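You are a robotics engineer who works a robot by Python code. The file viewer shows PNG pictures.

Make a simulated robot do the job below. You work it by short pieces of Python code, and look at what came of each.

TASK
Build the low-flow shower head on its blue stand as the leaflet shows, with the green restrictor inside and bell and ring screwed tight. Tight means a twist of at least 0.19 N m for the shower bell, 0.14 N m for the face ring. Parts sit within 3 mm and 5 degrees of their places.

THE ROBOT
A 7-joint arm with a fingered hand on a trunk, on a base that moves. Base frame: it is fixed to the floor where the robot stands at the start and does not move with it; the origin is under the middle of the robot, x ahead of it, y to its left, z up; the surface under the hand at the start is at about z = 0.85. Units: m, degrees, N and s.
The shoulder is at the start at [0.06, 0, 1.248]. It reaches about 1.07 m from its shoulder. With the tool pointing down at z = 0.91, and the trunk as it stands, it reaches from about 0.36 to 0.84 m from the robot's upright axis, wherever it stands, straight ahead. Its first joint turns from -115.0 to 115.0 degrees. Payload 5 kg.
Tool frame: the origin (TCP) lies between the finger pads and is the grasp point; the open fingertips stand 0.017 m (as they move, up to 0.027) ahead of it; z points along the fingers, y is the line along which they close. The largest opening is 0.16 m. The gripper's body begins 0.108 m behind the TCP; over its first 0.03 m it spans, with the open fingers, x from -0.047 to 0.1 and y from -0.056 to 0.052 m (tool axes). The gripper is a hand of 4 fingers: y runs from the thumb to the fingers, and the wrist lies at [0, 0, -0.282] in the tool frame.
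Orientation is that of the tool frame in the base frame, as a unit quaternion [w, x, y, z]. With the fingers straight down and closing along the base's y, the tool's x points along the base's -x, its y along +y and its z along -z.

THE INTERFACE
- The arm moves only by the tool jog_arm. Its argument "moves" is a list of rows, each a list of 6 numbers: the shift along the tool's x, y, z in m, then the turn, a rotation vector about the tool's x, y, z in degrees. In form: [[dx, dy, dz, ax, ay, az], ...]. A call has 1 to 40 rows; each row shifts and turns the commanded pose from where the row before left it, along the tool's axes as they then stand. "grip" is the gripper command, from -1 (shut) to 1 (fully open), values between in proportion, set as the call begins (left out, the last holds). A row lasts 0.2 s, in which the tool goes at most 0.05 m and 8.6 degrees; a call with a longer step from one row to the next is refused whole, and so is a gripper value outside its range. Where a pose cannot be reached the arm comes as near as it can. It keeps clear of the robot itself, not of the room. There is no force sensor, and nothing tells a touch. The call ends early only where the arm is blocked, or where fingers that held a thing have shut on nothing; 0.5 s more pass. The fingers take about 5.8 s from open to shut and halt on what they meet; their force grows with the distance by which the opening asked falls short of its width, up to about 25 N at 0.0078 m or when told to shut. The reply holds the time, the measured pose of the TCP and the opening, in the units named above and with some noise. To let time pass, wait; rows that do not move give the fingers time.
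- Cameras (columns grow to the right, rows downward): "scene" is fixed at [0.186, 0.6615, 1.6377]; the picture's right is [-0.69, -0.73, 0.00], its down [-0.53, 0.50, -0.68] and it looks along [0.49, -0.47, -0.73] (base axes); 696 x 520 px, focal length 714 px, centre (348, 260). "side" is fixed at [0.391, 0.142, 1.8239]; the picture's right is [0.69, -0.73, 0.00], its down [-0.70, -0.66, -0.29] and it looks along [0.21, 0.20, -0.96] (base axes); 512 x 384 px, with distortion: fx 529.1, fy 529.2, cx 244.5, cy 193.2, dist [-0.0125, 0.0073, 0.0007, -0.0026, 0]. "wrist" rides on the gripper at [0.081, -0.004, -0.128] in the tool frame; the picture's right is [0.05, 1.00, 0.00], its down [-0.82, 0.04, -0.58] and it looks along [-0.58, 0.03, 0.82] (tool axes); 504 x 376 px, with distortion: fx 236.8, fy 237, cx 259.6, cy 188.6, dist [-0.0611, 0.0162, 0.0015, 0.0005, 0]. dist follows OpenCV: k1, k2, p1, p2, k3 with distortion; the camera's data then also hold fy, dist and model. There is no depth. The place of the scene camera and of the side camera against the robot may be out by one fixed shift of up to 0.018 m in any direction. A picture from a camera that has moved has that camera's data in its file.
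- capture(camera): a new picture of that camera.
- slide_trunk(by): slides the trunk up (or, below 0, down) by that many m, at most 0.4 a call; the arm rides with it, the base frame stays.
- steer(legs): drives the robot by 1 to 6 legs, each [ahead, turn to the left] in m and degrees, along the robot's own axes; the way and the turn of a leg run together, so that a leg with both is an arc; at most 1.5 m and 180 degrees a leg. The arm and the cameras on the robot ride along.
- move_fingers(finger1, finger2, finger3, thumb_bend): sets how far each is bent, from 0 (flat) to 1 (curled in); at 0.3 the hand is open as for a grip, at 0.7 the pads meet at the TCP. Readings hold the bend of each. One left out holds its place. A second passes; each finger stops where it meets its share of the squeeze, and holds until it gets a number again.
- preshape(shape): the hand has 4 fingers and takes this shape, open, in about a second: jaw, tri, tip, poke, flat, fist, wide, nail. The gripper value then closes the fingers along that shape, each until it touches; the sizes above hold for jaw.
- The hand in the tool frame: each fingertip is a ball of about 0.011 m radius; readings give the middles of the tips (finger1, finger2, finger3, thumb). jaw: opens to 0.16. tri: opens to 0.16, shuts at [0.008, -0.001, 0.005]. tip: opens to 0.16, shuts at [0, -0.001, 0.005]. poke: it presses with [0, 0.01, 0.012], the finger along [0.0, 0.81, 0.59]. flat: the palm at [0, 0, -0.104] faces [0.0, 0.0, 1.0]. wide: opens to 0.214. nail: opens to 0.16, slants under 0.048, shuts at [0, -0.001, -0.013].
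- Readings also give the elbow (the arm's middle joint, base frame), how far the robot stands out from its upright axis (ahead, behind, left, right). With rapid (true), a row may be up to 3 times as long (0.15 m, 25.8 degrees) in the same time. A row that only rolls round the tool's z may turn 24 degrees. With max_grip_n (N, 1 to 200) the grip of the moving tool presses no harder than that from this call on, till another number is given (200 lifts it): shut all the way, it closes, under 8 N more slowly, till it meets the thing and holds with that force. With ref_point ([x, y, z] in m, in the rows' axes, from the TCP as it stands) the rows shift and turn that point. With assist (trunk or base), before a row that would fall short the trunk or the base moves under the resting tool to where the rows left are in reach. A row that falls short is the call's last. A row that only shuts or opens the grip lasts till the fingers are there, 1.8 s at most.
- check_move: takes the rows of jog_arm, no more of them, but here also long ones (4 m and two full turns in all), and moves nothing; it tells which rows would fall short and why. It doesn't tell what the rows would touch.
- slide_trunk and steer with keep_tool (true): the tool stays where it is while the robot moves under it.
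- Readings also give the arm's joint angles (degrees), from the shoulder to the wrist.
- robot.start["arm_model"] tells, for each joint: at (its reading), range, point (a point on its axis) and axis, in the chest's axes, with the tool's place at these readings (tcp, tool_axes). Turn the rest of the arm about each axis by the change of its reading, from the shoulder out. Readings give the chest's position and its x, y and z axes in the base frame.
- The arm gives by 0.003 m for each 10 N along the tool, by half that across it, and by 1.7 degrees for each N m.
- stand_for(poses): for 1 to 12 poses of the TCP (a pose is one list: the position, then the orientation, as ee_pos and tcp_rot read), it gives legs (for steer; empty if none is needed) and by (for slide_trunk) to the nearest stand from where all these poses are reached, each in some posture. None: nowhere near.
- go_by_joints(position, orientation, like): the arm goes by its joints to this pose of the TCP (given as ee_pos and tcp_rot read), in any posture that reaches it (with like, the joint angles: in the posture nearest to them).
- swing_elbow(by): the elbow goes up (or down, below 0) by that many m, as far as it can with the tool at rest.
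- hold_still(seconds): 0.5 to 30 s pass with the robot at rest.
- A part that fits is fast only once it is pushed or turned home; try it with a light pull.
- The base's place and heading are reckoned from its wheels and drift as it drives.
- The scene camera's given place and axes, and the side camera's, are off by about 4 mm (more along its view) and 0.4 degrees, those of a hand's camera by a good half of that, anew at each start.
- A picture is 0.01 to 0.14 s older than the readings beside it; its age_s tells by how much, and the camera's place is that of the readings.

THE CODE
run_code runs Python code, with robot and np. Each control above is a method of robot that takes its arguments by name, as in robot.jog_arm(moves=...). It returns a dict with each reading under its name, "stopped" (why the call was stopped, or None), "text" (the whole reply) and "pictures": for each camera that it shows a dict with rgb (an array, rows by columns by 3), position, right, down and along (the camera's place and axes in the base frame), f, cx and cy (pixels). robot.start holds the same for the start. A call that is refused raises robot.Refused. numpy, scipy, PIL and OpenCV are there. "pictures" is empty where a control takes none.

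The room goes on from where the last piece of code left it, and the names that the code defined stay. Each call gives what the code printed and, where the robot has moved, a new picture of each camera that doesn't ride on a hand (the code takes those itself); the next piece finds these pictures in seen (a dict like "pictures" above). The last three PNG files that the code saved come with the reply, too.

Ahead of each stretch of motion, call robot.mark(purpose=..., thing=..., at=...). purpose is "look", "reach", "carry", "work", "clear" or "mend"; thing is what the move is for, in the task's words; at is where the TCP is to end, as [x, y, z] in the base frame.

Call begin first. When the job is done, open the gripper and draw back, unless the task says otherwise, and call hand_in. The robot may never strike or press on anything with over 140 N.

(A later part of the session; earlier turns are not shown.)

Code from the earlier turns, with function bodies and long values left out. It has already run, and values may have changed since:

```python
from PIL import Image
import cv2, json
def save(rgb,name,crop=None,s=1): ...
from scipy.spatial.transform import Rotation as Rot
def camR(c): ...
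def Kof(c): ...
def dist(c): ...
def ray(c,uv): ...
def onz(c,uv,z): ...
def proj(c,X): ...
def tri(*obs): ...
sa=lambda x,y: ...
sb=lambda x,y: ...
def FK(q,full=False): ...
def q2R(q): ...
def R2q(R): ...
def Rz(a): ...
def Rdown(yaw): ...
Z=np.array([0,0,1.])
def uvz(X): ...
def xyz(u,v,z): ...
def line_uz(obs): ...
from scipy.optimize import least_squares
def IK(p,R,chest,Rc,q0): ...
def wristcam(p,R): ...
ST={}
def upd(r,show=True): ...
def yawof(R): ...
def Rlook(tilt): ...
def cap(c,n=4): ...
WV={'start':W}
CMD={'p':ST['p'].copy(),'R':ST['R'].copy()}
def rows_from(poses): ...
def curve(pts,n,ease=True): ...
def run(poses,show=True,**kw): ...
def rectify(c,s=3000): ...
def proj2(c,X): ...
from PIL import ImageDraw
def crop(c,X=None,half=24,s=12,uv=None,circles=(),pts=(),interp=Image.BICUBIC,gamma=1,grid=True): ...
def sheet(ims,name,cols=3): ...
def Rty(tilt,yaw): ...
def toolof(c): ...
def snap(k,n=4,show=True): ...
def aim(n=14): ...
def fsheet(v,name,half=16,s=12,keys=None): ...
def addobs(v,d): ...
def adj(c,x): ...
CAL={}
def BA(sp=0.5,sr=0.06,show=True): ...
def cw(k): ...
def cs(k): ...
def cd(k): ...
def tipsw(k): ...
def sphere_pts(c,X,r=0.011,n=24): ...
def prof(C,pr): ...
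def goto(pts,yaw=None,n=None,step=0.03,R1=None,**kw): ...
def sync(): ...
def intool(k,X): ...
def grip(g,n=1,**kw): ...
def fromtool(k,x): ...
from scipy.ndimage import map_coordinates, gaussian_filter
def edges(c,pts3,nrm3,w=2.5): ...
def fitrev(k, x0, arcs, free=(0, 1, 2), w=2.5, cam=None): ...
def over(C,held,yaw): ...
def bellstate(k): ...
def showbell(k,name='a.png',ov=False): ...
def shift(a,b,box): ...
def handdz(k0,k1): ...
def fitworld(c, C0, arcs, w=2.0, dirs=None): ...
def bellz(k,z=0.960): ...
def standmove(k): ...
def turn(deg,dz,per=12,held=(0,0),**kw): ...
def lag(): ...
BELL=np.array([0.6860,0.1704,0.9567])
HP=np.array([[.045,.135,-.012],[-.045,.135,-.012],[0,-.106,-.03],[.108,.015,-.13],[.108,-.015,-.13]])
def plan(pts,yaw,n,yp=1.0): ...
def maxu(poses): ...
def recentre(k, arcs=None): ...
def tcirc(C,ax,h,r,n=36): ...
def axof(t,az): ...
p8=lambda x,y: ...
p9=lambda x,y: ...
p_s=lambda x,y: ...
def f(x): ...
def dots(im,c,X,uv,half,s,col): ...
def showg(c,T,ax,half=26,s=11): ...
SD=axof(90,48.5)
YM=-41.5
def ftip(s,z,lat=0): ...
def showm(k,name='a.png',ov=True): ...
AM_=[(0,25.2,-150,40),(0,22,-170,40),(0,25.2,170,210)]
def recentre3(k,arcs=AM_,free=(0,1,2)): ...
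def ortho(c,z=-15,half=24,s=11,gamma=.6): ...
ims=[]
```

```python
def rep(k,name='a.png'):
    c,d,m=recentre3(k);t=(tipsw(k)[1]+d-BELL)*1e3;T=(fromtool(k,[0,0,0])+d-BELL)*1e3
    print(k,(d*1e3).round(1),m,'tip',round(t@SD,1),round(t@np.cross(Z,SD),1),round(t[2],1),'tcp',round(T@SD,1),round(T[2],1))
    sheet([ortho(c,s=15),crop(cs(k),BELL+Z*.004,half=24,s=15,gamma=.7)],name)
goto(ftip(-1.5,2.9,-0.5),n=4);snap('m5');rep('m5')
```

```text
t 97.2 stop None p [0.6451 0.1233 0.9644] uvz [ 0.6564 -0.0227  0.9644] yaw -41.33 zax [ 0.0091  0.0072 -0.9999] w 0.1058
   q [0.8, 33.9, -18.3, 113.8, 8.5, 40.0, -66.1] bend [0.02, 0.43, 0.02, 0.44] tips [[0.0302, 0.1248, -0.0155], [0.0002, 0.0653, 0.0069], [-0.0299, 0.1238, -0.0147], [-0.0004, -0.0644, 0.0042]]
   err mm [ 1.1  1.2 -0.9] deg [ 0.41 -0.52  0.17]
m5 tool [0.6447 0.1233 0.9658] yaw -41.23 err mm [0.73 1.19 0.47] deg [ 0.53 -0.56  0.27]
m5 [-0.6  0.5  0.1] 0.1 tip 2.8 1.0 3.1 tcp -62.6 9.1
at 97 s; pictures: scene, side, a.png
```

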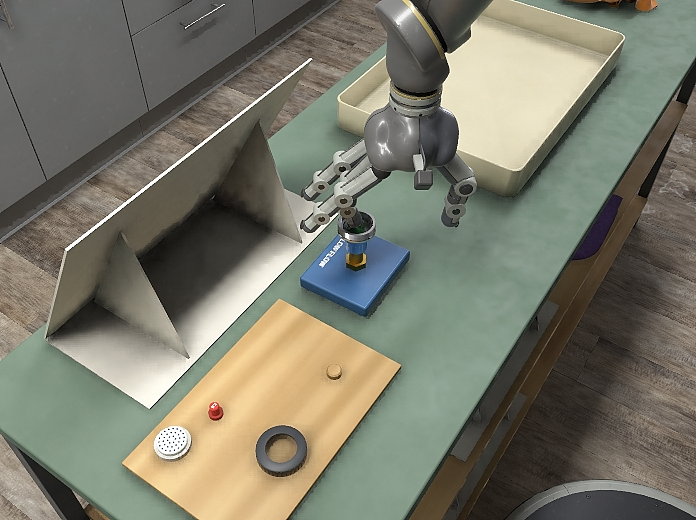

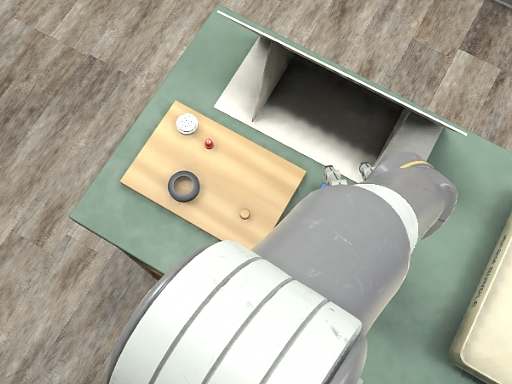

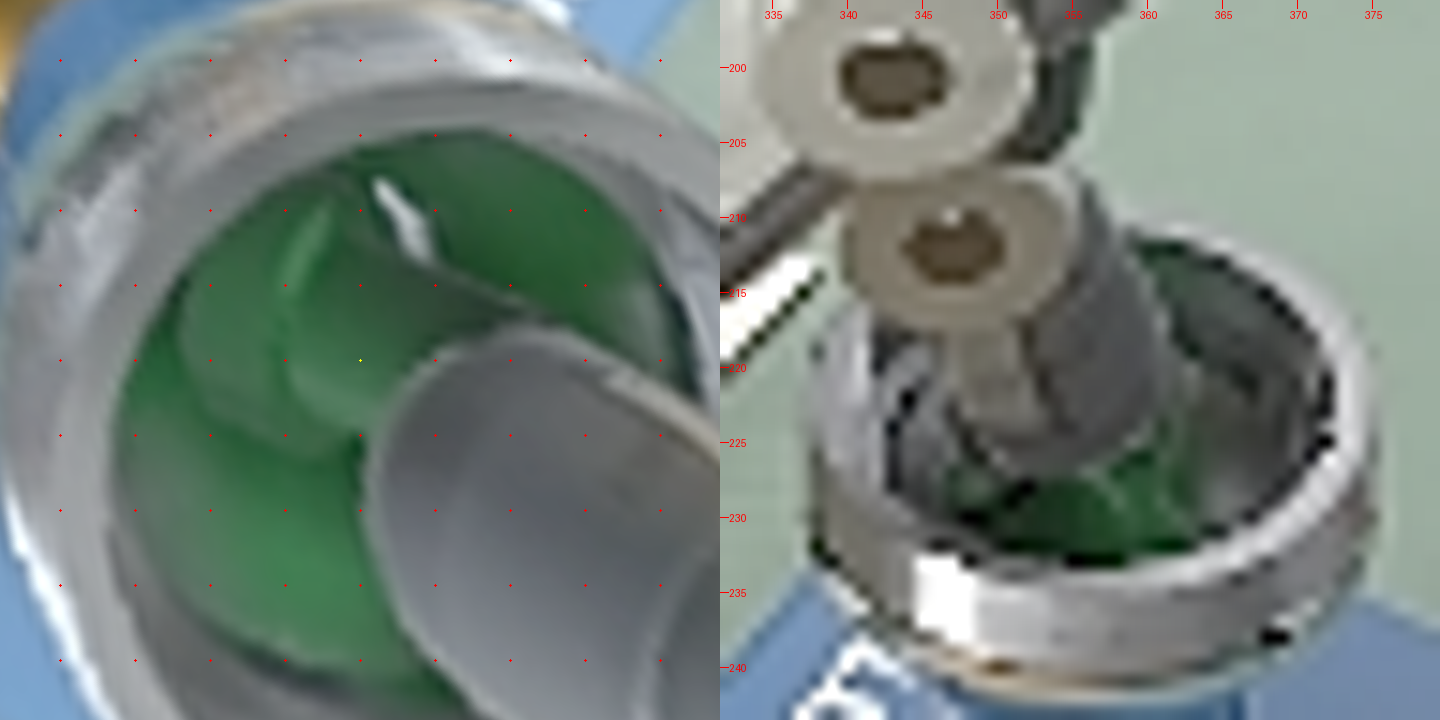

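```python
goto(ftip(-6,3.3,-0.8),n=4);snap('m6');rep('m6')
```

```text
t 98.5 stop None p [0.6426 0.1196 0.9679] uvz [ 0.6531 -0.0257  0.9679] yaw -41.11 zax [ 0.0183  0.0145 -0.9997] w 0.1049
   q [1.6, 33.1, -18.0, 114.8, 9.0, 39.2, -66.9] bend [0.02, 0.44, 0.02, 0.44] tips [[0.0302, 0.1248, -0.0155], [0.0, 0.0635, 0.0066], [-0.0299, 0.1238, -0.0147], [-0.0004, -0.0644, 0.0042]]
   err mm [1.4 1.  2.2] deg [ 0.83 -1.05  0.39]
m6 tool [0.6418 0.1197 0.9686] yaw -41.03 err mm [0.62 1.11 2.95] deg [ 0.9  -0.91  0.47]
m6 [-0.4  1.  -0.5] 0.11 tip -3.2 0.9 6.2 tcp -66.8 11.4
at 98 s; pictures: scene, side, a.png
```

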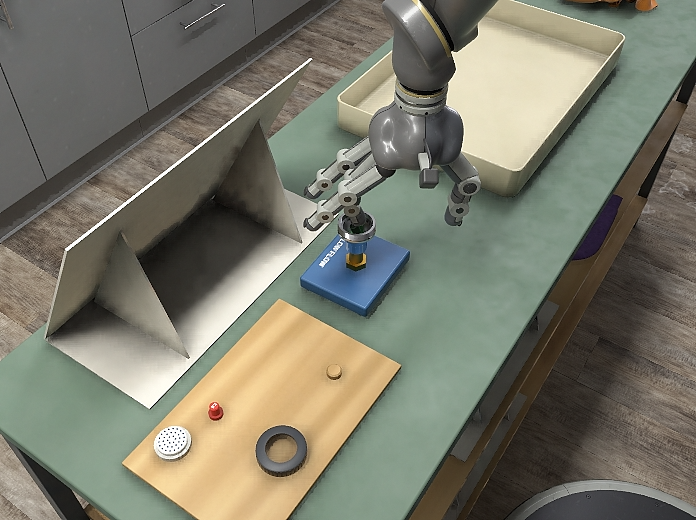

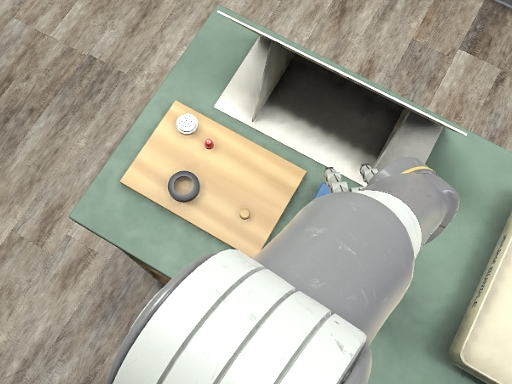

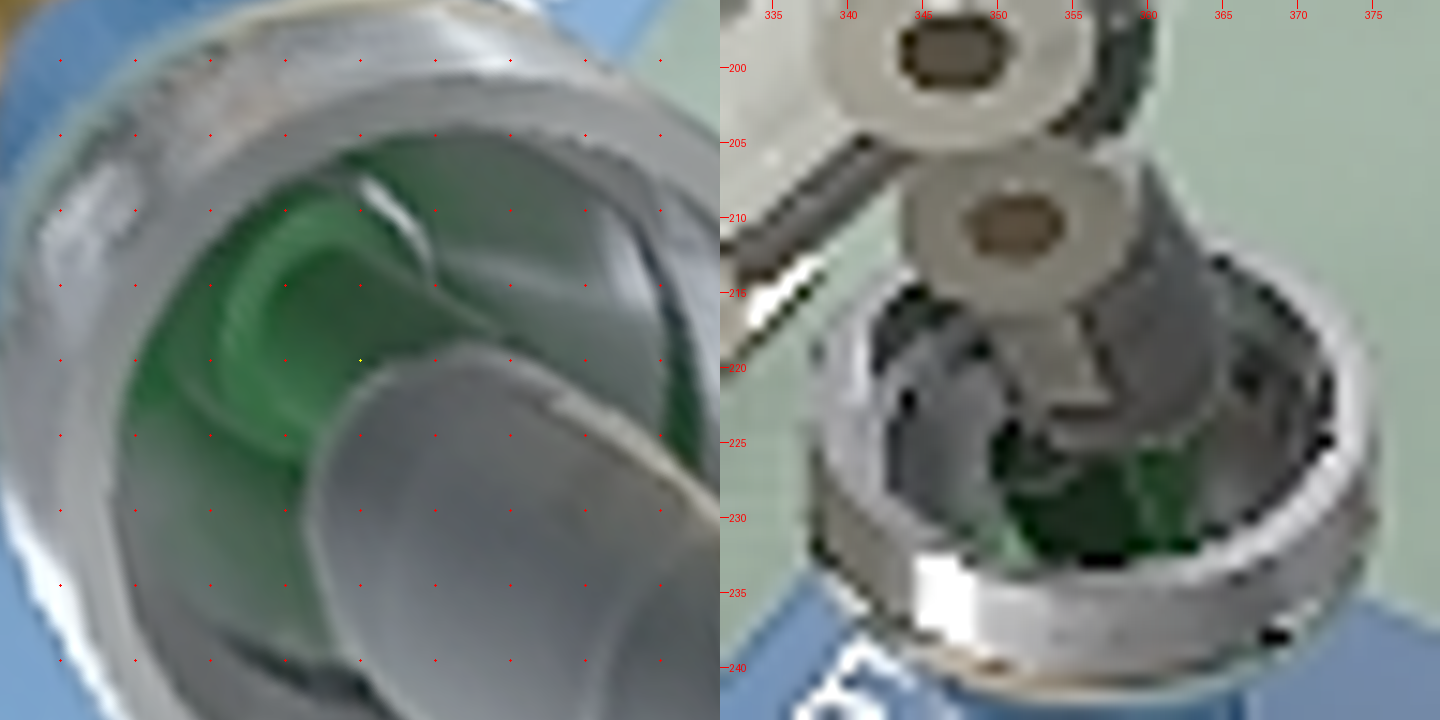

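```python
def po(c,x,y,s=15,half=24,z=-15): return proj2(c,BELL+((x/s-half)*SD-(y/s-half)*np.cross(Z,SD)+Z*z)*1e-3)[0]
LT=np.cross(Z,SD)
def fitg(circ,sil,x0):
    def pose(x):
        ax=Z+np.tan(np.radians(x[3]))*SD+np.tan(np.radians(x[4]))*LT
        return BELL+(x[0]*SD+x[1]*LT+x[2]*Z)*1e-3,ax/np.linalg.norm(ax)
    def f(x):
        T,ax=pose(x);r=[]
        for c,uv in sil:
            o,d=ray(c,uv);n=np.cross(d,ax);r.append(abs((T-o)@n)/np.linalg.norm(n)*1e3-5.9)
        for c,uv,h,rad in circ:
            o,d=ray(c,uv);C=T+ax*h*1e-3;X=o+d*((C-o)@ax)/(d@ax);r.append((np.linalg.norm(X-C)*1e3-rad)*.8)
        return np.r_[r,(x-x0)*[.05,.05,.05,.01,.01]]
    s=least_squares(f,np.array(x0,float));T,ax=pose(s.x);b=(T-ax*.02-BELL)*1e3
    print('top s,lat,z,tilts',s.x.round(1),'bottom',np.round([b@SD,b@LT,b[2]],1),'rms',np.std(s.fun).round(2));return T,ax
c=recentre3('m6')[0];sc=cs('m6')
T,ax=fitg([(c,po(c,222,350),-15,8.9),(c,po(c,245,265),-15,8.9),(c,po(c,300,203),-15,8.9),(c,po(c,255,435),-15,8.9),(c,po(c,170,350),-20,8.7),(c,po(c,195,400),-20,8.7),(c,po(c,255,340),-15,6),(c,po(c,285,270),-15,6),(c,po(c,335,243),-15,6),(sc,(349.6,226),-1,6)],[(c,po(c,400,268)),(c,po(c,485,328)),(sc,(350.8,230)),(sc,(358.8,226.5)),(sc,(360.5,231))],[3,0,-5,20,0])
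sheet([showg(c,T,ax,30,11),showg(sc,T,ax,22,15)],'a.png')
```

```text
top s,lat,z,tilts [ 4.1 -0.1 -4.9 16.5  0.9] bottom [ -1.6  -0.4 -24.1] rms 0.21
at 98 s; pictures: a.png
```

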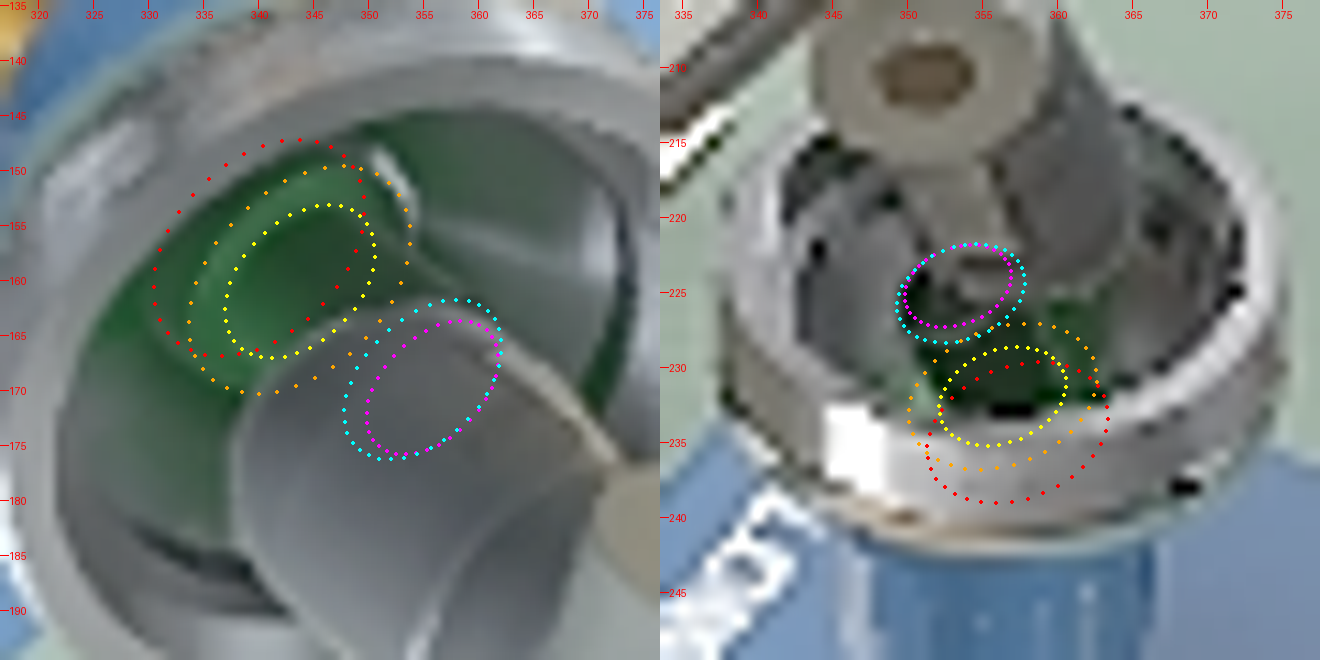

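```python
goto(ftip(-9.3,4.0,-0.8),n=4);snap('m7');rep('m7')
```

```text
t 99.8 stop None p [0.6393 0.1162 0.9655] uvz [ 0.6492 -0.0283  0.9655] yaw -41.47 zax [ 0.0019 -0.0007 -1.    ] w 0.1028
   q [0.9, 33.5, -18.8, 114.8, 8.1, 39.9, -66.1] bend [0.02, 0.44, 0.02, 0.44] tips [[0.0302, 0.1248, -0.0155], [0.0, 0.0635, 0.0066], [-0.0299, 0.1238, -0.0147], [-0.0004, -0.0644, 0.0042]]
   err mm [ 0.3  0.1 -0.9] deg [-0.04 -0.11  0.03]
m7 tool [0.6391 0.1163 0.9663] yaw -41.56 err mm [ 0.11  0.17 -0.14] deg [ 0.09 -0.12 -0.06]
m7 [-1.4 -0.3 -0.6] 0.11 tip -9.2 -0.0 2.5 tcp -72.7 9.0
at 100 s; pictures: scene, side, a.png
```

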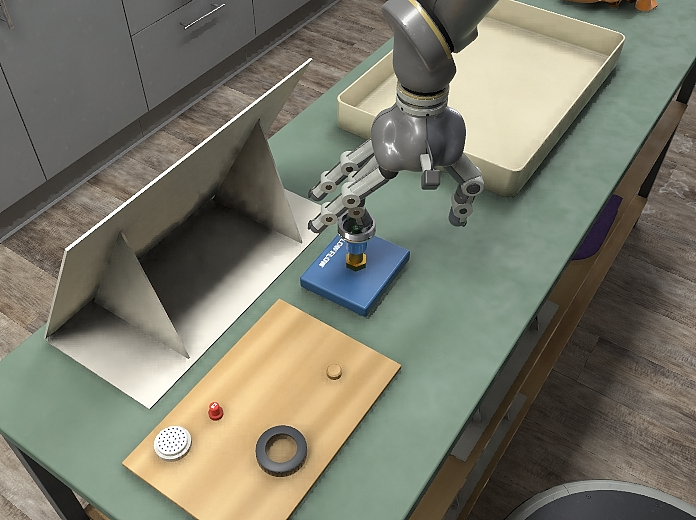

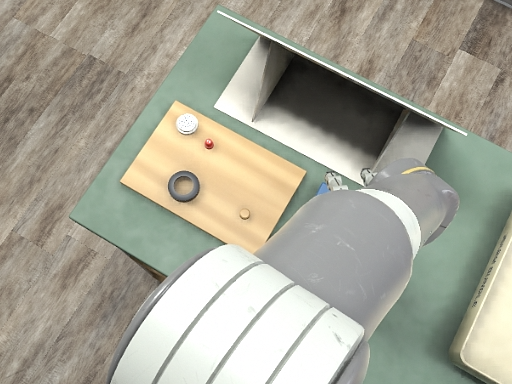

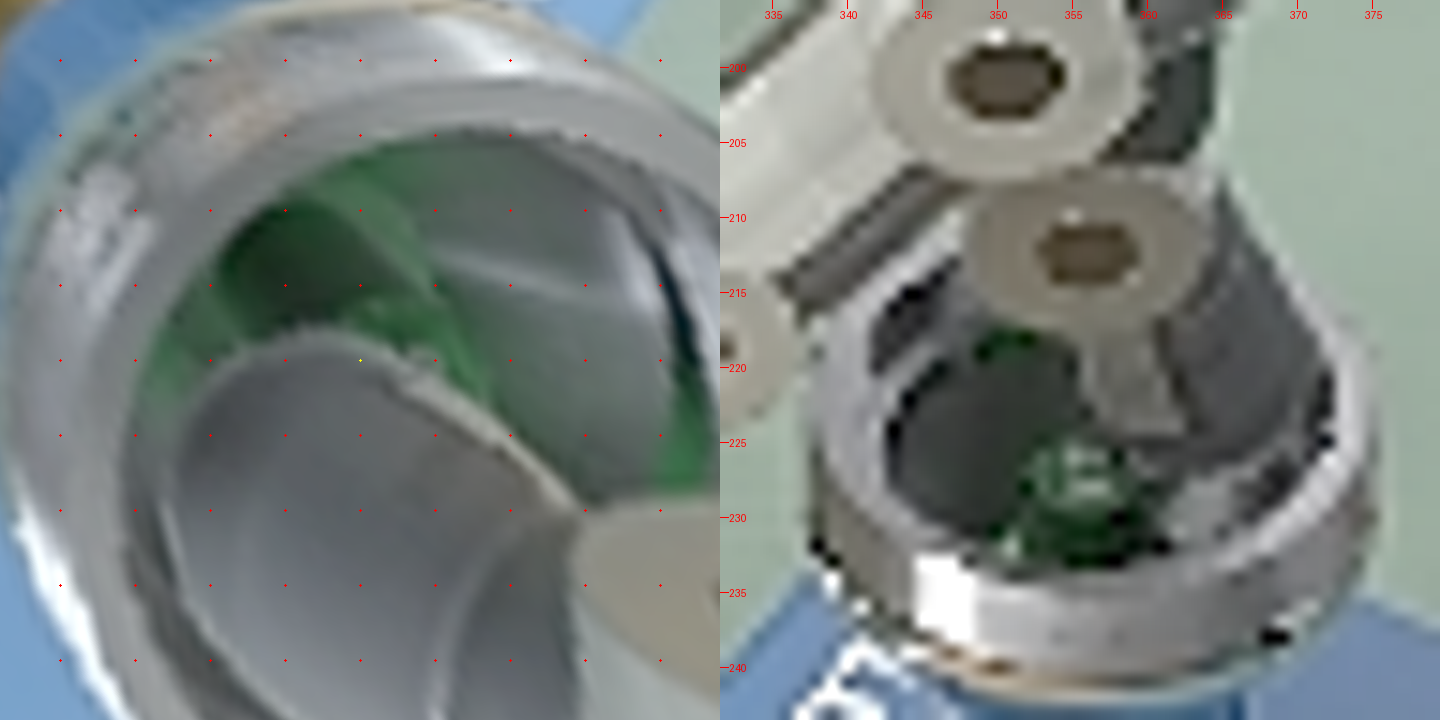

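```python
robot.mark(purpose='clear',thing='green restrictor',at=[0.675,0.175,1.0])
goto([ftip(-8,24,0),[0.66,0.15,0.999],[0.675,0.175,1.0]],n=7,grip=-0.2);snap('m8',n=10)
c,d,m=recentre3('m8',[(0,25.2,-170,170),(0,22,100,260)]);print(d*1e3,m)
sheet([showg(c,BELL-Z*.01,Z,22,15),showg(cs('m8'),BELL-Z*.01,Z,22,15),crop(c,BELL-Z*.012,half=22,s=15,gamma=.7),crop(cs('m8'),BELL-Z*.012,half=22,s=15,gamma=.7)],'a.png',2)
```

```text
t 101.5 stop None p [0.6755 0.1752 0.9987] uvz [0.6975 0.0212 0.9987] yaw -41.47 zax [ 0.0019 -0.0007 -1.    ] w 0.0633
   q [-4.5, 34.7, -19.4, 105.5, 3.2, 49.5, -60.5] bend [0.01, 0.55, 0.01, 0.45] tips [[0.0298, 0.1249, -0.0149], [-0.0005, 0.042, 0.0], [-0.0299, 0.1246, -0.0152], [-0.0005, -0.0445, -0.0015]]
   err mm [ 0.5  0.2 -1.3] deg [-0.04 -0.11  0.03]
m8 tool [0.6753 0.1741 0.9996] yaw -41.51 err mm [ 0.26 -0.88 -0.44] deg [-0.1   0.02 -0.01]
[-1.0946  1.2249  0.1414] 0.12
at 101 s; pictures: scene, side, a.png
```

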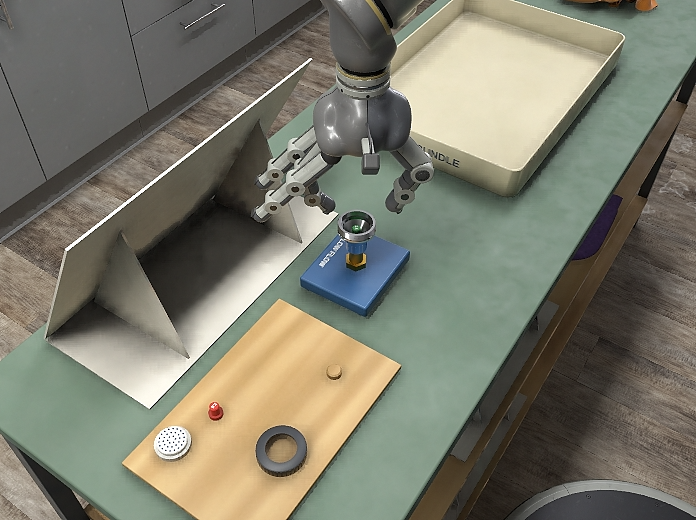

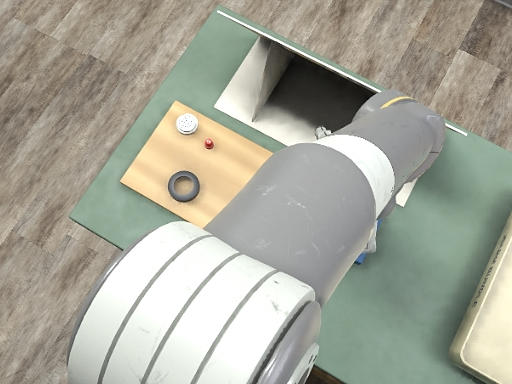

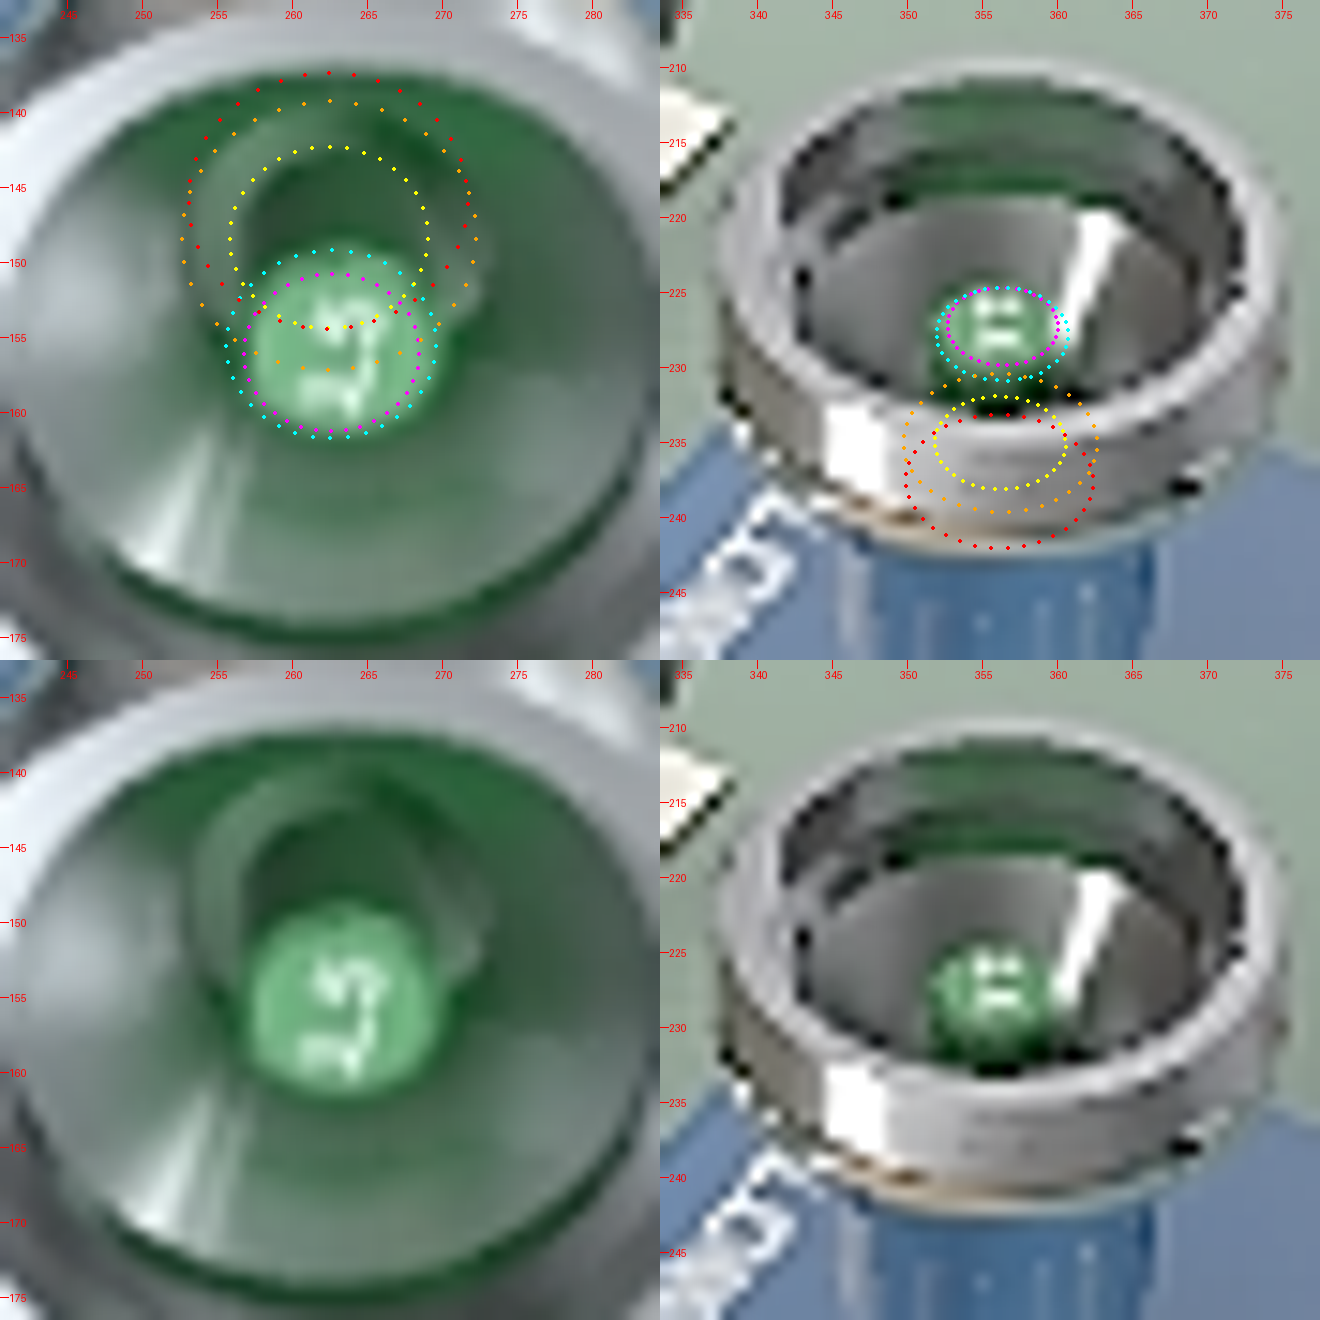

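```python
PL0=CAL['X']['plate'].copy()
poses=plan([[0.65,0.35,0.995],[0.632,0.50,0.955],[PL0[0],PL0[1],0.905]],YM,14)
print(robot.check_move(moves=rows_from(poses))['text']);print(maxu(poses))
def leafclear(poses):
    out=[]
    for p,R in poses:
        q=uvz(p+HP@R.T);ub=np.where(q[:,2]>1.03,0.835+(1.115-q[:,2])*.55,0.82+(q[:,2]-.855)*.28)
        out.append(np.hypot(np.maximum(0,ub-q[:,0]),np.maximum(0,q[:,1]-.35)).min())
    return np.round(out,3)
print(leafclear(poses))
if leafclear(poses).min()>0.012:
    robot.mark(purpose='reach',thing='spray plate',at=[PL0[0],PL0[1],0.865])
    run(poses,grip=-0.4);snap('p0')
    PP=[(0,16.5),(-1,17.6),(-7,17.6),(-7,21),(-14,21)]
    sheet([crop(cw('p0'),PL0,half=44,s=7,circles=prof(PL0,PP)),crop(cs('look2'),PL0,half=28,s=11,circles=prof(PL0,PP)),crop(cw('C'),PL0,half=22,s=14,circles=prof(PL0,PP)),crop(cw('p0'),uv=(258,170),half=77,s=4)],'a.png',2)
```

```text
every row is in reach
fingertips at the last pose, as now bent (base frame): [[0.692, 0.633, 0.919], [0.659, 0.551, 0.904], [0.736, 0.593, 0.919], [0.602, 0.487, 0.906]]
[0.834 0.835 0.837 0.84  0.842 0.846 0.849 0.853 0.857 0.86  0.862 0.864 0.865 0.866]
[0.03  0.028 0.026 0.024 0.021 0.017 0.013 0.008 0.002 0.015 0.036 0.048 0.056 0.06 ]
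at 101 s; pictures: scene, side
```

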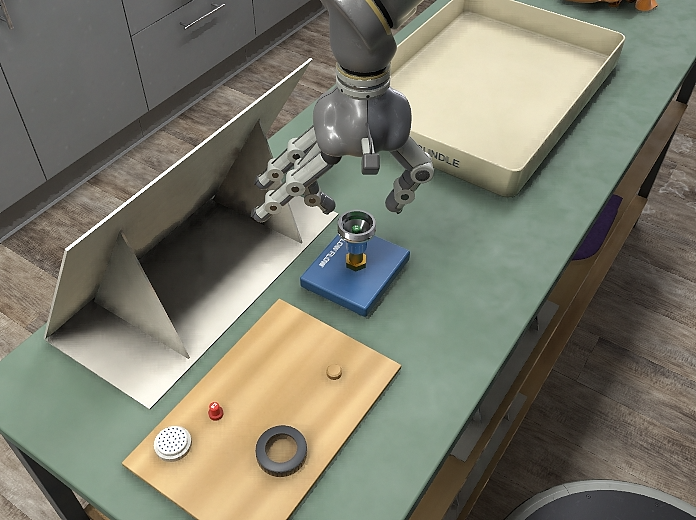

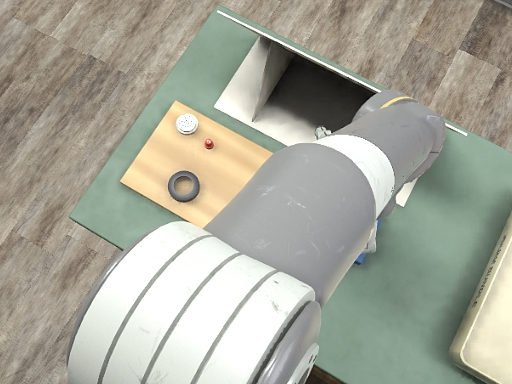

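```python
YP=-35
poses=plan([xyz(.675,.13,1.0),xyz(.68,.27,.985),xyz(.715,.355,.945),[PL0[0],PL0[1],0.905]],YP,15)
print(robot.check_move(moves=rows_from(poses))['text']);print(leafclear(poses))
if leafclear(poses).min()>0.02:
    robot.mark(purpose='reach',thing='spray plate',at=[PL0[0],PL0[1],0.865])
    run(poses,grip=-0.4);CMD['yaw']=YP;snap('p0')
    PP=[(0,16.5),(-1,17.6),(-7,17.6),(-7,21),(-14,21)]
    sheet([crop(cw('p0'),PL0,half=44,s=7,circles=prof(PL0,PP)),crop(cs('look2'),PL0,half=28,s=11,circles=prof(PL0,PP)),crop(cw('C'),PL0,half=22,s=14,circles=prof(PL0,PP)),crop(cw('p0'),uv=(258,170),half=77,s=4)],'a.png',2)
```

```text
every row is in reach
fingertips at the last pose, as now bent (base frame): [[0.678, 0.639, 0.919], [0.655, 0.554, 0.904], [0.728, 0.604, 0.919], [0.606, 0.483, 0.906]]
[0.035 0.041 0.047 0.052 0.055 0.056 0.056 0.054 0.048 0.037 0.038 0.054 0.065 0.071 0.075]
t 104.9 stop None p [0.6297 0.5205 0.9031] uvz [0.7294 0.3681 0.9031] yaw -35.17 zax [-0.0043 -0.007  -1.    ] w 0.0484
   q [-29.2, 59.5, -15.2, 73.0, 1.4, 58.5, -35.6] bend [0.02, 0.62, 0.02, 0.45] tips [[0.0298, 0.1225, -0.0142], [-0.0003, 0.0347, -0.012], [-0.03, 0.1232, -0.0124], [0.0, -0.0369, -0.0136]]
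   err mm [-0.6  0.7 -1.9] deg [-0.4   0.25 -0.17]
p0 tool [0.6305 0.5215 0.9033] yaw -35.02 err mm [ 0.25  1.63 -1.72] deg [-0.25  0.26 -0.02]
at 105 s; pictures: scene, side, a.png
```

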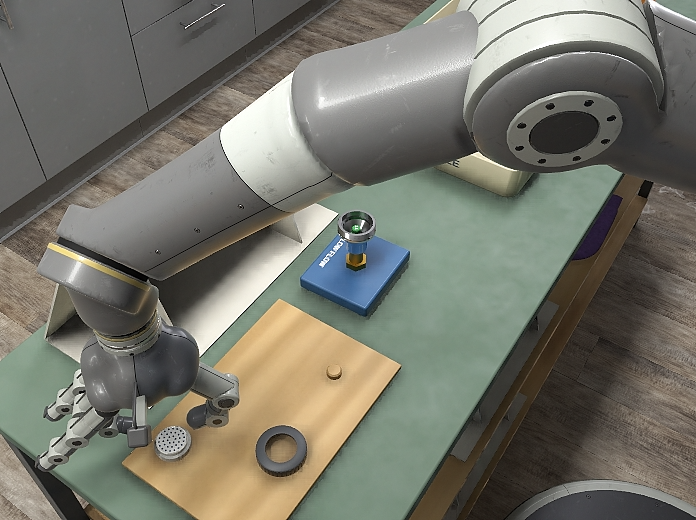

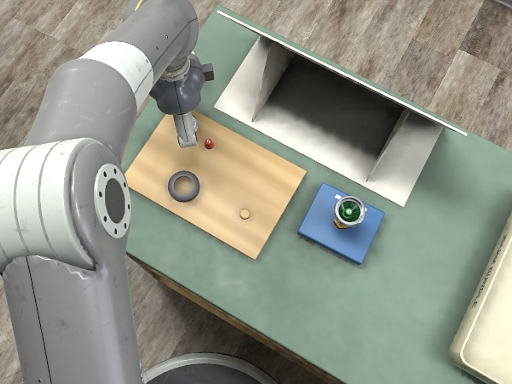

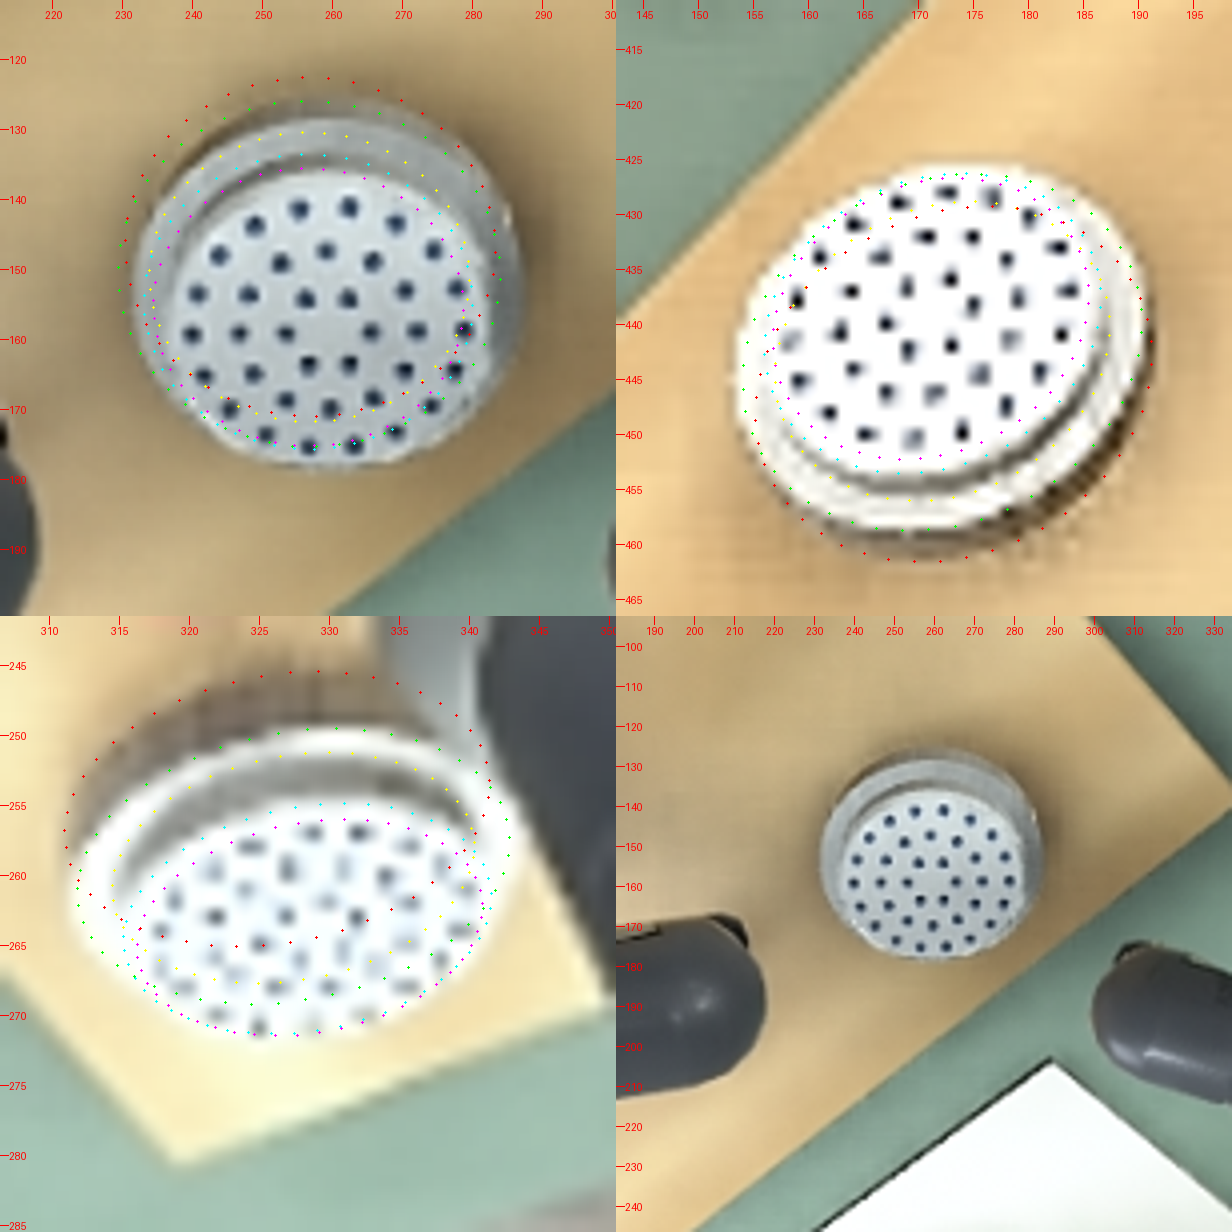

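```python
from scipy.ndimage import minimum_filter, maximum_filter
def blobs(k,Xc):
    c=cw(k);g=c['rgb'].astype(float)[...,0];L=gaussian_filter(g,3)-gaussian_filter(g,1)
    ys,xs=np.where((L==maximum_filter(L,5))&(L>9));out=[]
    cl=cv2.morphologyEx(g.astype('float32'),cv2.MORPH_CLOSE,np.ones((7,7)))
    for x,y in zip(xs,ys):
        if not(5<x<498 and 5<y<370) or np.linalg.norm(onz(c,(x,y),Xc[2])-Xc)>0.0185: continue
        w=np.clip(1-g[y-2:y+3,x-2:x+3]/cl[y-2:y+3,x-2:x+3]-.15,0,None)
        if w.max()<0.2: continue
        yy,xx=np.mgrid[y-2:y+3,x-2:x+3];out.append([(w*xx).sum()/w.sum(),(w*yy).sum()/w.sum()])
    return np.array(out)
def dotfit(k,x0,free=(0,1,2,3,4),radii=None,fitr=False):
    c=cw(k);p,R=toolof(WV[k]);B=blobs(k,fromtool(k,x0));rays=[ray(c,b) for b in B]
    o=(rays[0][0]-p)@R*1e3;d=np.array([r[1] for r in rays])@R
    x=np.r_[np.array(x0)*1e3,0,0,DR if radii is None else radii,0,0,0];nn=np.array([6,12,18])
    def loc(x):
        M=Rot.from_rotvec(np.radians([x[3],x[4],0])).as_matrix();n=M[:,2]
        q=(o+d*(((x[:3]-o)@n)/(d@n))[:,None]-x[:3])@M;return q[:,0]+1j*q[:,1]
    best=None
    for dx in np.arange(-3,3.1,.5):
        for dy in np.arange(-3,3.1,.5):
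            e=np.minimum(abs(abs(loc(x)-dx-1j*dy)[:,None]-x[5:8]).min(1),1).sum()
            if best is None or e<best[0]: best=(e,dx,dy)
    x[:2]+=best[1:];q=loc(x);ring=abs(abs(q)[:,None]-x[5:8]).argmin(1)
    for i in range(3): x[8+i]=np.angle(np.exp(1j*np.angle(q[ring==i])*nn[i]).sum())/nn[i]
    idx=np.round((np.angle(q)-x[8:][ring])*nn[ring]/2/np.pi);fr=list(free)+([5,6,7] if fitr else [])+[8,9,10]
    ok=abs(q-x[5:8][ring]*np.exp(1j*(x[8:][ring]+idx*2*np.pi/nn[ring])))<1.5
    def f(y):
        xx=x.copy();xx[fr]=y;e=(loc(xx)-xx[5:8][ring]*np.exp(1j*(xx[8:][ring]+idx*2*np.pi/nn[ring])))[ok];return np.r_[e.real,e.imag]
    s=least_squares(f,x[fr],loss='soft_l1',f_scale=.1);x[fr]=s.x
    return x.round(2),round(float(np.std(s.fun)),3),int(ok.sum())
DR=[5,10,15]
x0=intool('p0',PL0);print(x0*1e3)
x,e,n=dotfit('p0',x0,free=(0,1,3,4),fitr=True);print(x,e,n);DR=x[5:8];TILT0=x[3:5].copy()
PLm=fromtool('p0',x[:3]*1e-3);print(PLm,PLm-ST['pc']+CMD['p'])
PP=[(0,17.2),(-0.7,17.8),(-6,17.8),(-6,21.3),(-13.2,21.3)]
sheet([crop(cw('p0'),PLm,half=36,s=12,circles=prof(PLm,PP))],'b.png')
pa=0.5*(PLm+PLm-ST['pc']+CMD['p'])
tg=over([pa[0],pa[1],0.8640],[0,-0.0003,0],YP)
goto(tg,n=6);snap('p1')
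x0=intool('p1',PL0);print(x0*1e3,dotfit('p1',x0),dotfit('p1',x0,free=(0,1)))
sheet([crop(cw('p1'),uv=(258,180),half=60,s=7),crop(cs('p1'),PL0,half=42,s=10)],'a.png')
```

```text
[-0.7606 -1.2907 30.0968]
[-2.88  0.97 30.1  -0.3  -0.09  4.54  9.56 14.58  0.45 -0.08  0.1 ] 0.048 36
[0.6333 0.5205 0.8732] [0.6331 0.5188 0.8749]
t 106.5 stop None p [0.6338 0.5199 0.8633] uvz [0.7332 0.3666 0.8633] yaw -35.17 zax [-0.0018 -0.0057 -1.    ] w 0.0484
   q [-28.3, 63.7, -14.2, 71.1, 2.6, 55.3, -34.9] bend [0.02, 0.62, 0.02, 0.45] tips [[0.0298, 0.1225, -0.0142], [-0.0003, 0.0347, -0.012], [-0.03, 0.1232, -0.0124], [0.0, -0.0369, -0.0136]]
   err mm [ 0.5 -0.  -0.7] deg [-0.33  0.1  -0.17]
p1 tool [0.6343 0.5203 0.8629] yaw -35.00 err mm [ 0.98  0.36 -1.14] deg [-0.22  0.17  0.  ]
[  3.0839  -2.7281 -10.3201] (array([ 0.36, -1.64, -9.75, -0.15,  0.04,  4.54,  9.56, 14.58,  0.44, -0.08,  0.1 ]), 0.037, 36) (array([  0.75,  -1.65, -10.32,   0.  ,   0.  ,   4.54,   9.56,  14.58,   0.44,  -0.07,   0.1 ]), 0.057, 36)
at 106 s; pictures: scene, side, b.png, a.png
```

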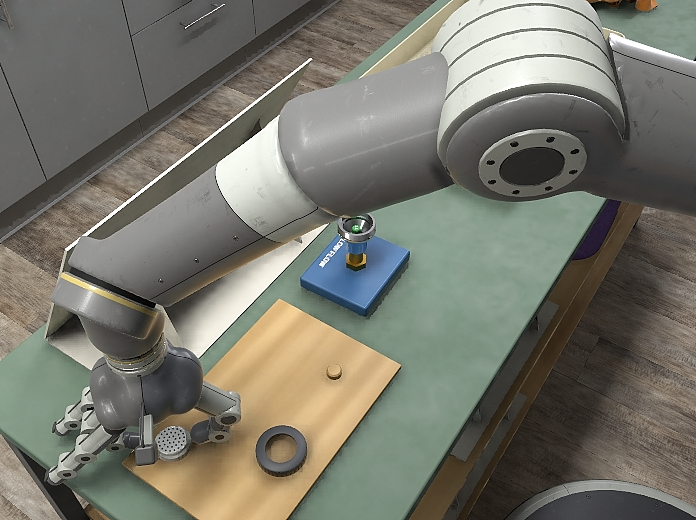

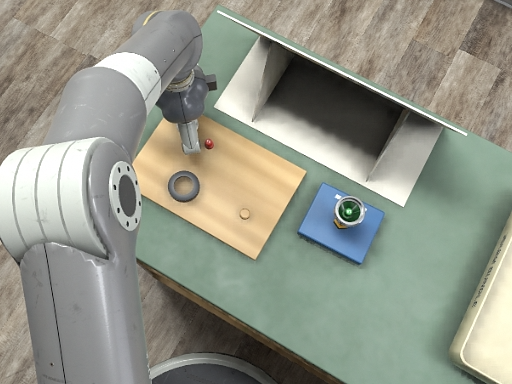

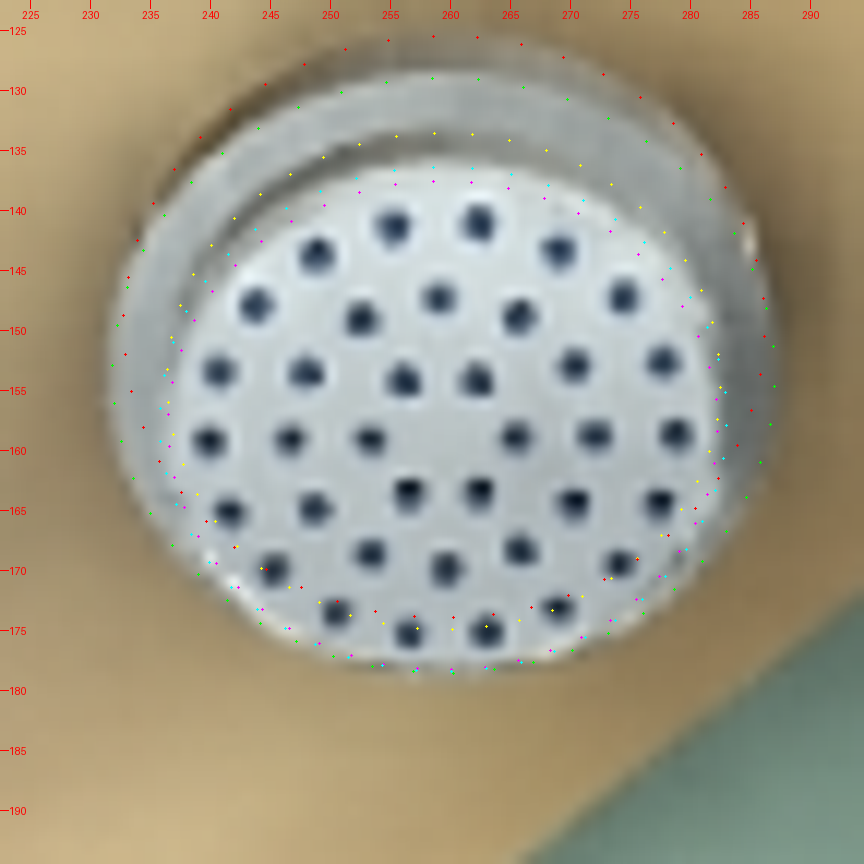

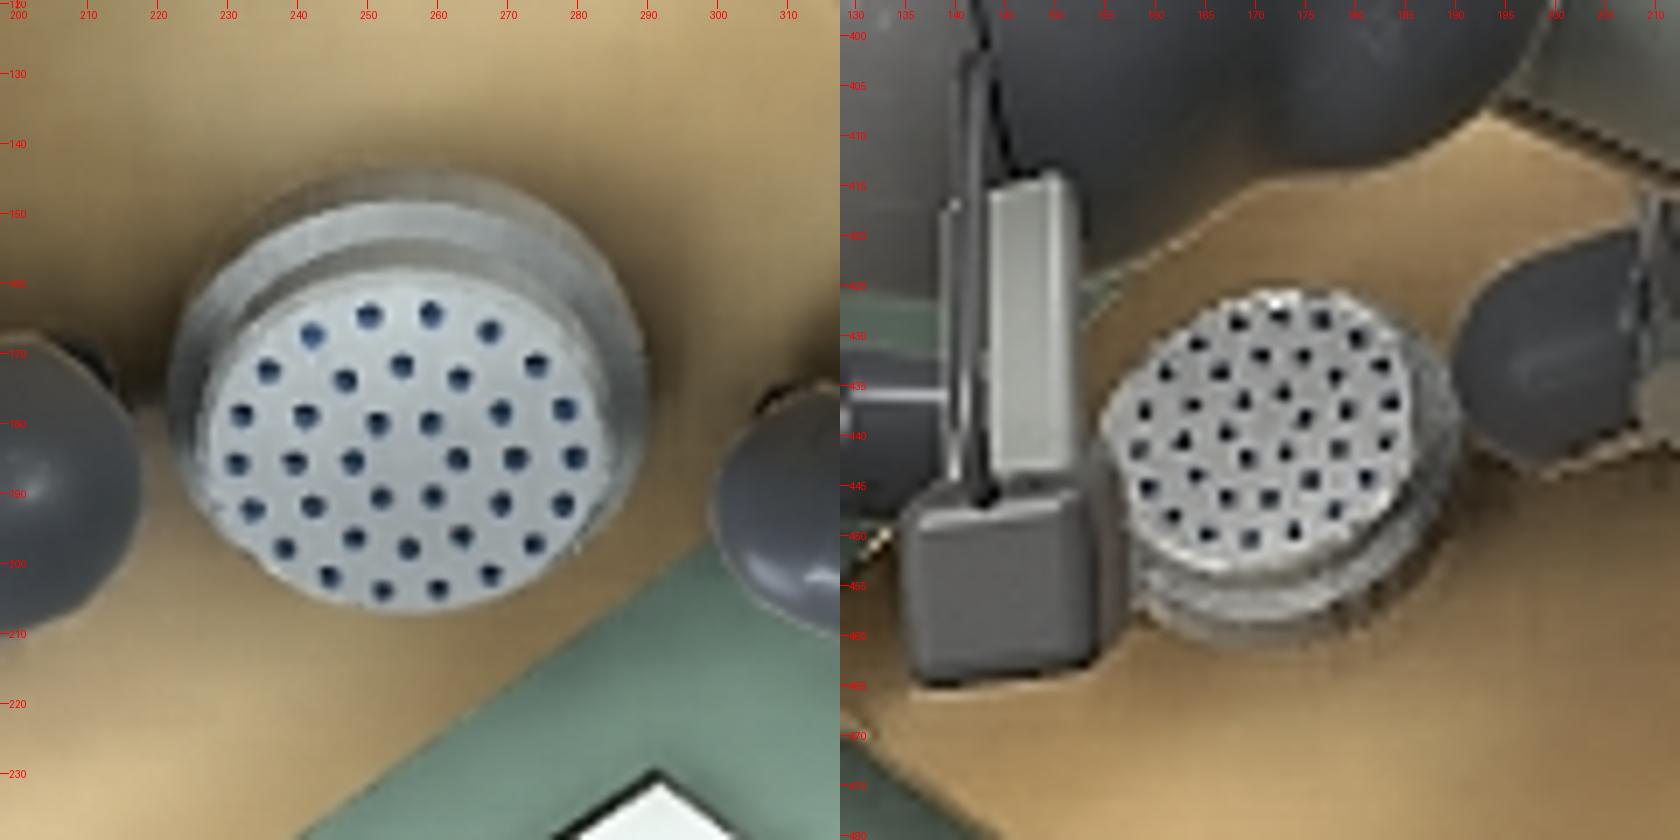

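```python
PT=np.array([0.0004,-0.001,-0.0098])
grip(-1,max_grip_n=6);snap('p2');x=dotfit('p2',PT);print(x)
sheet([crop(cw('p2'),uv=(258,180),half=60,s=7),crop(cs('p2'),PL0,half=42,s=10)],'a.png')
robot.mark(purpose='carry',thing='spray plate',at=[BELL[0],BELL[1],0.956])
if ST['r']['width']>0.025 and abs(x[0][3:5]).max()<3:
    goto(CMD['p']+Z*0.016,n=3);snap('p3');print(dotfit('p3',PT))
    sheet([crop(cw('p3'),uv=(258,180),half=60,s=7),crop(cs('p3'),PL0,half=42,s=10)],'b.png')
```

```text
t 108.0 stop None p [0.6336 0.5198 0.8633] uvz [0.733  0.3665 0.8633] yaw -35.17 zax [-0.0018 -0.0057 -1.    ] w 0.0335
   q [-28.3, 63.7, -14.2, 71.2, 2.6, 55.3, -34.9] bend [0.14, 0.67, 0.14, 0.51] tips [[0.0304, 0.1104, -0.0025], [0.0008, 0.0275, -0.0117], [-0.0302, 0.1105, -0.0034], [0.0002, -0.0307, -0.0139]]
   err mm [ 0.3 -0.1 -0.7] deg [-0.33  0.1  -0.17]
p2 tool [0.6342 0.5202 0.8629] yaw -34.99 err mm [ 0.82  0.29 -1.13] deg [-0.21  0.16  0.01]
(array([  0.19,  -0.25, -10.32,  -0.09,   0.16,   4.54,   9.56,  14.58,   0.44,  -0.09,   0.08]), 0.03, 36)
t 109.1 stop None p [0.6348 0.5179 0.8792] uvz [0.7338 0.3644 0.8792] yaw -35.17 zax [-0.0018 -0.0057 -1.    ] w 0.0333
   q [-28.3, 62.0, -14.3, 72.0, 2.0, 56.3, -35.2] bend [0.23, 0.67, 0.23, 0.51] tips [[0.0297, 0.0989, 0.0024], [0.0008, 0.0275, -0.0117], [-0.0306, 0.0992, 0.0024], [0.0002, -0.0307, -0.0139]]
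   err mm [ 1.5 -2.  -0.8] deg [-0.33  0.1  -0.17]
p3 tool [0.6343 0.5189 0.8792] yaw -34.96 err mm [ 0.97 -1.04 -0.81] deg [-0.15  0.1   0.04]
(array([  0.13,   0.02, -10.29,   0.51,   0.78,   4.54,   9.56,  14.58,   0.43,  -0.09,   0.08]), 0.031, 36)
at 109 s; pictures: scene, side, a.png, b.png
```

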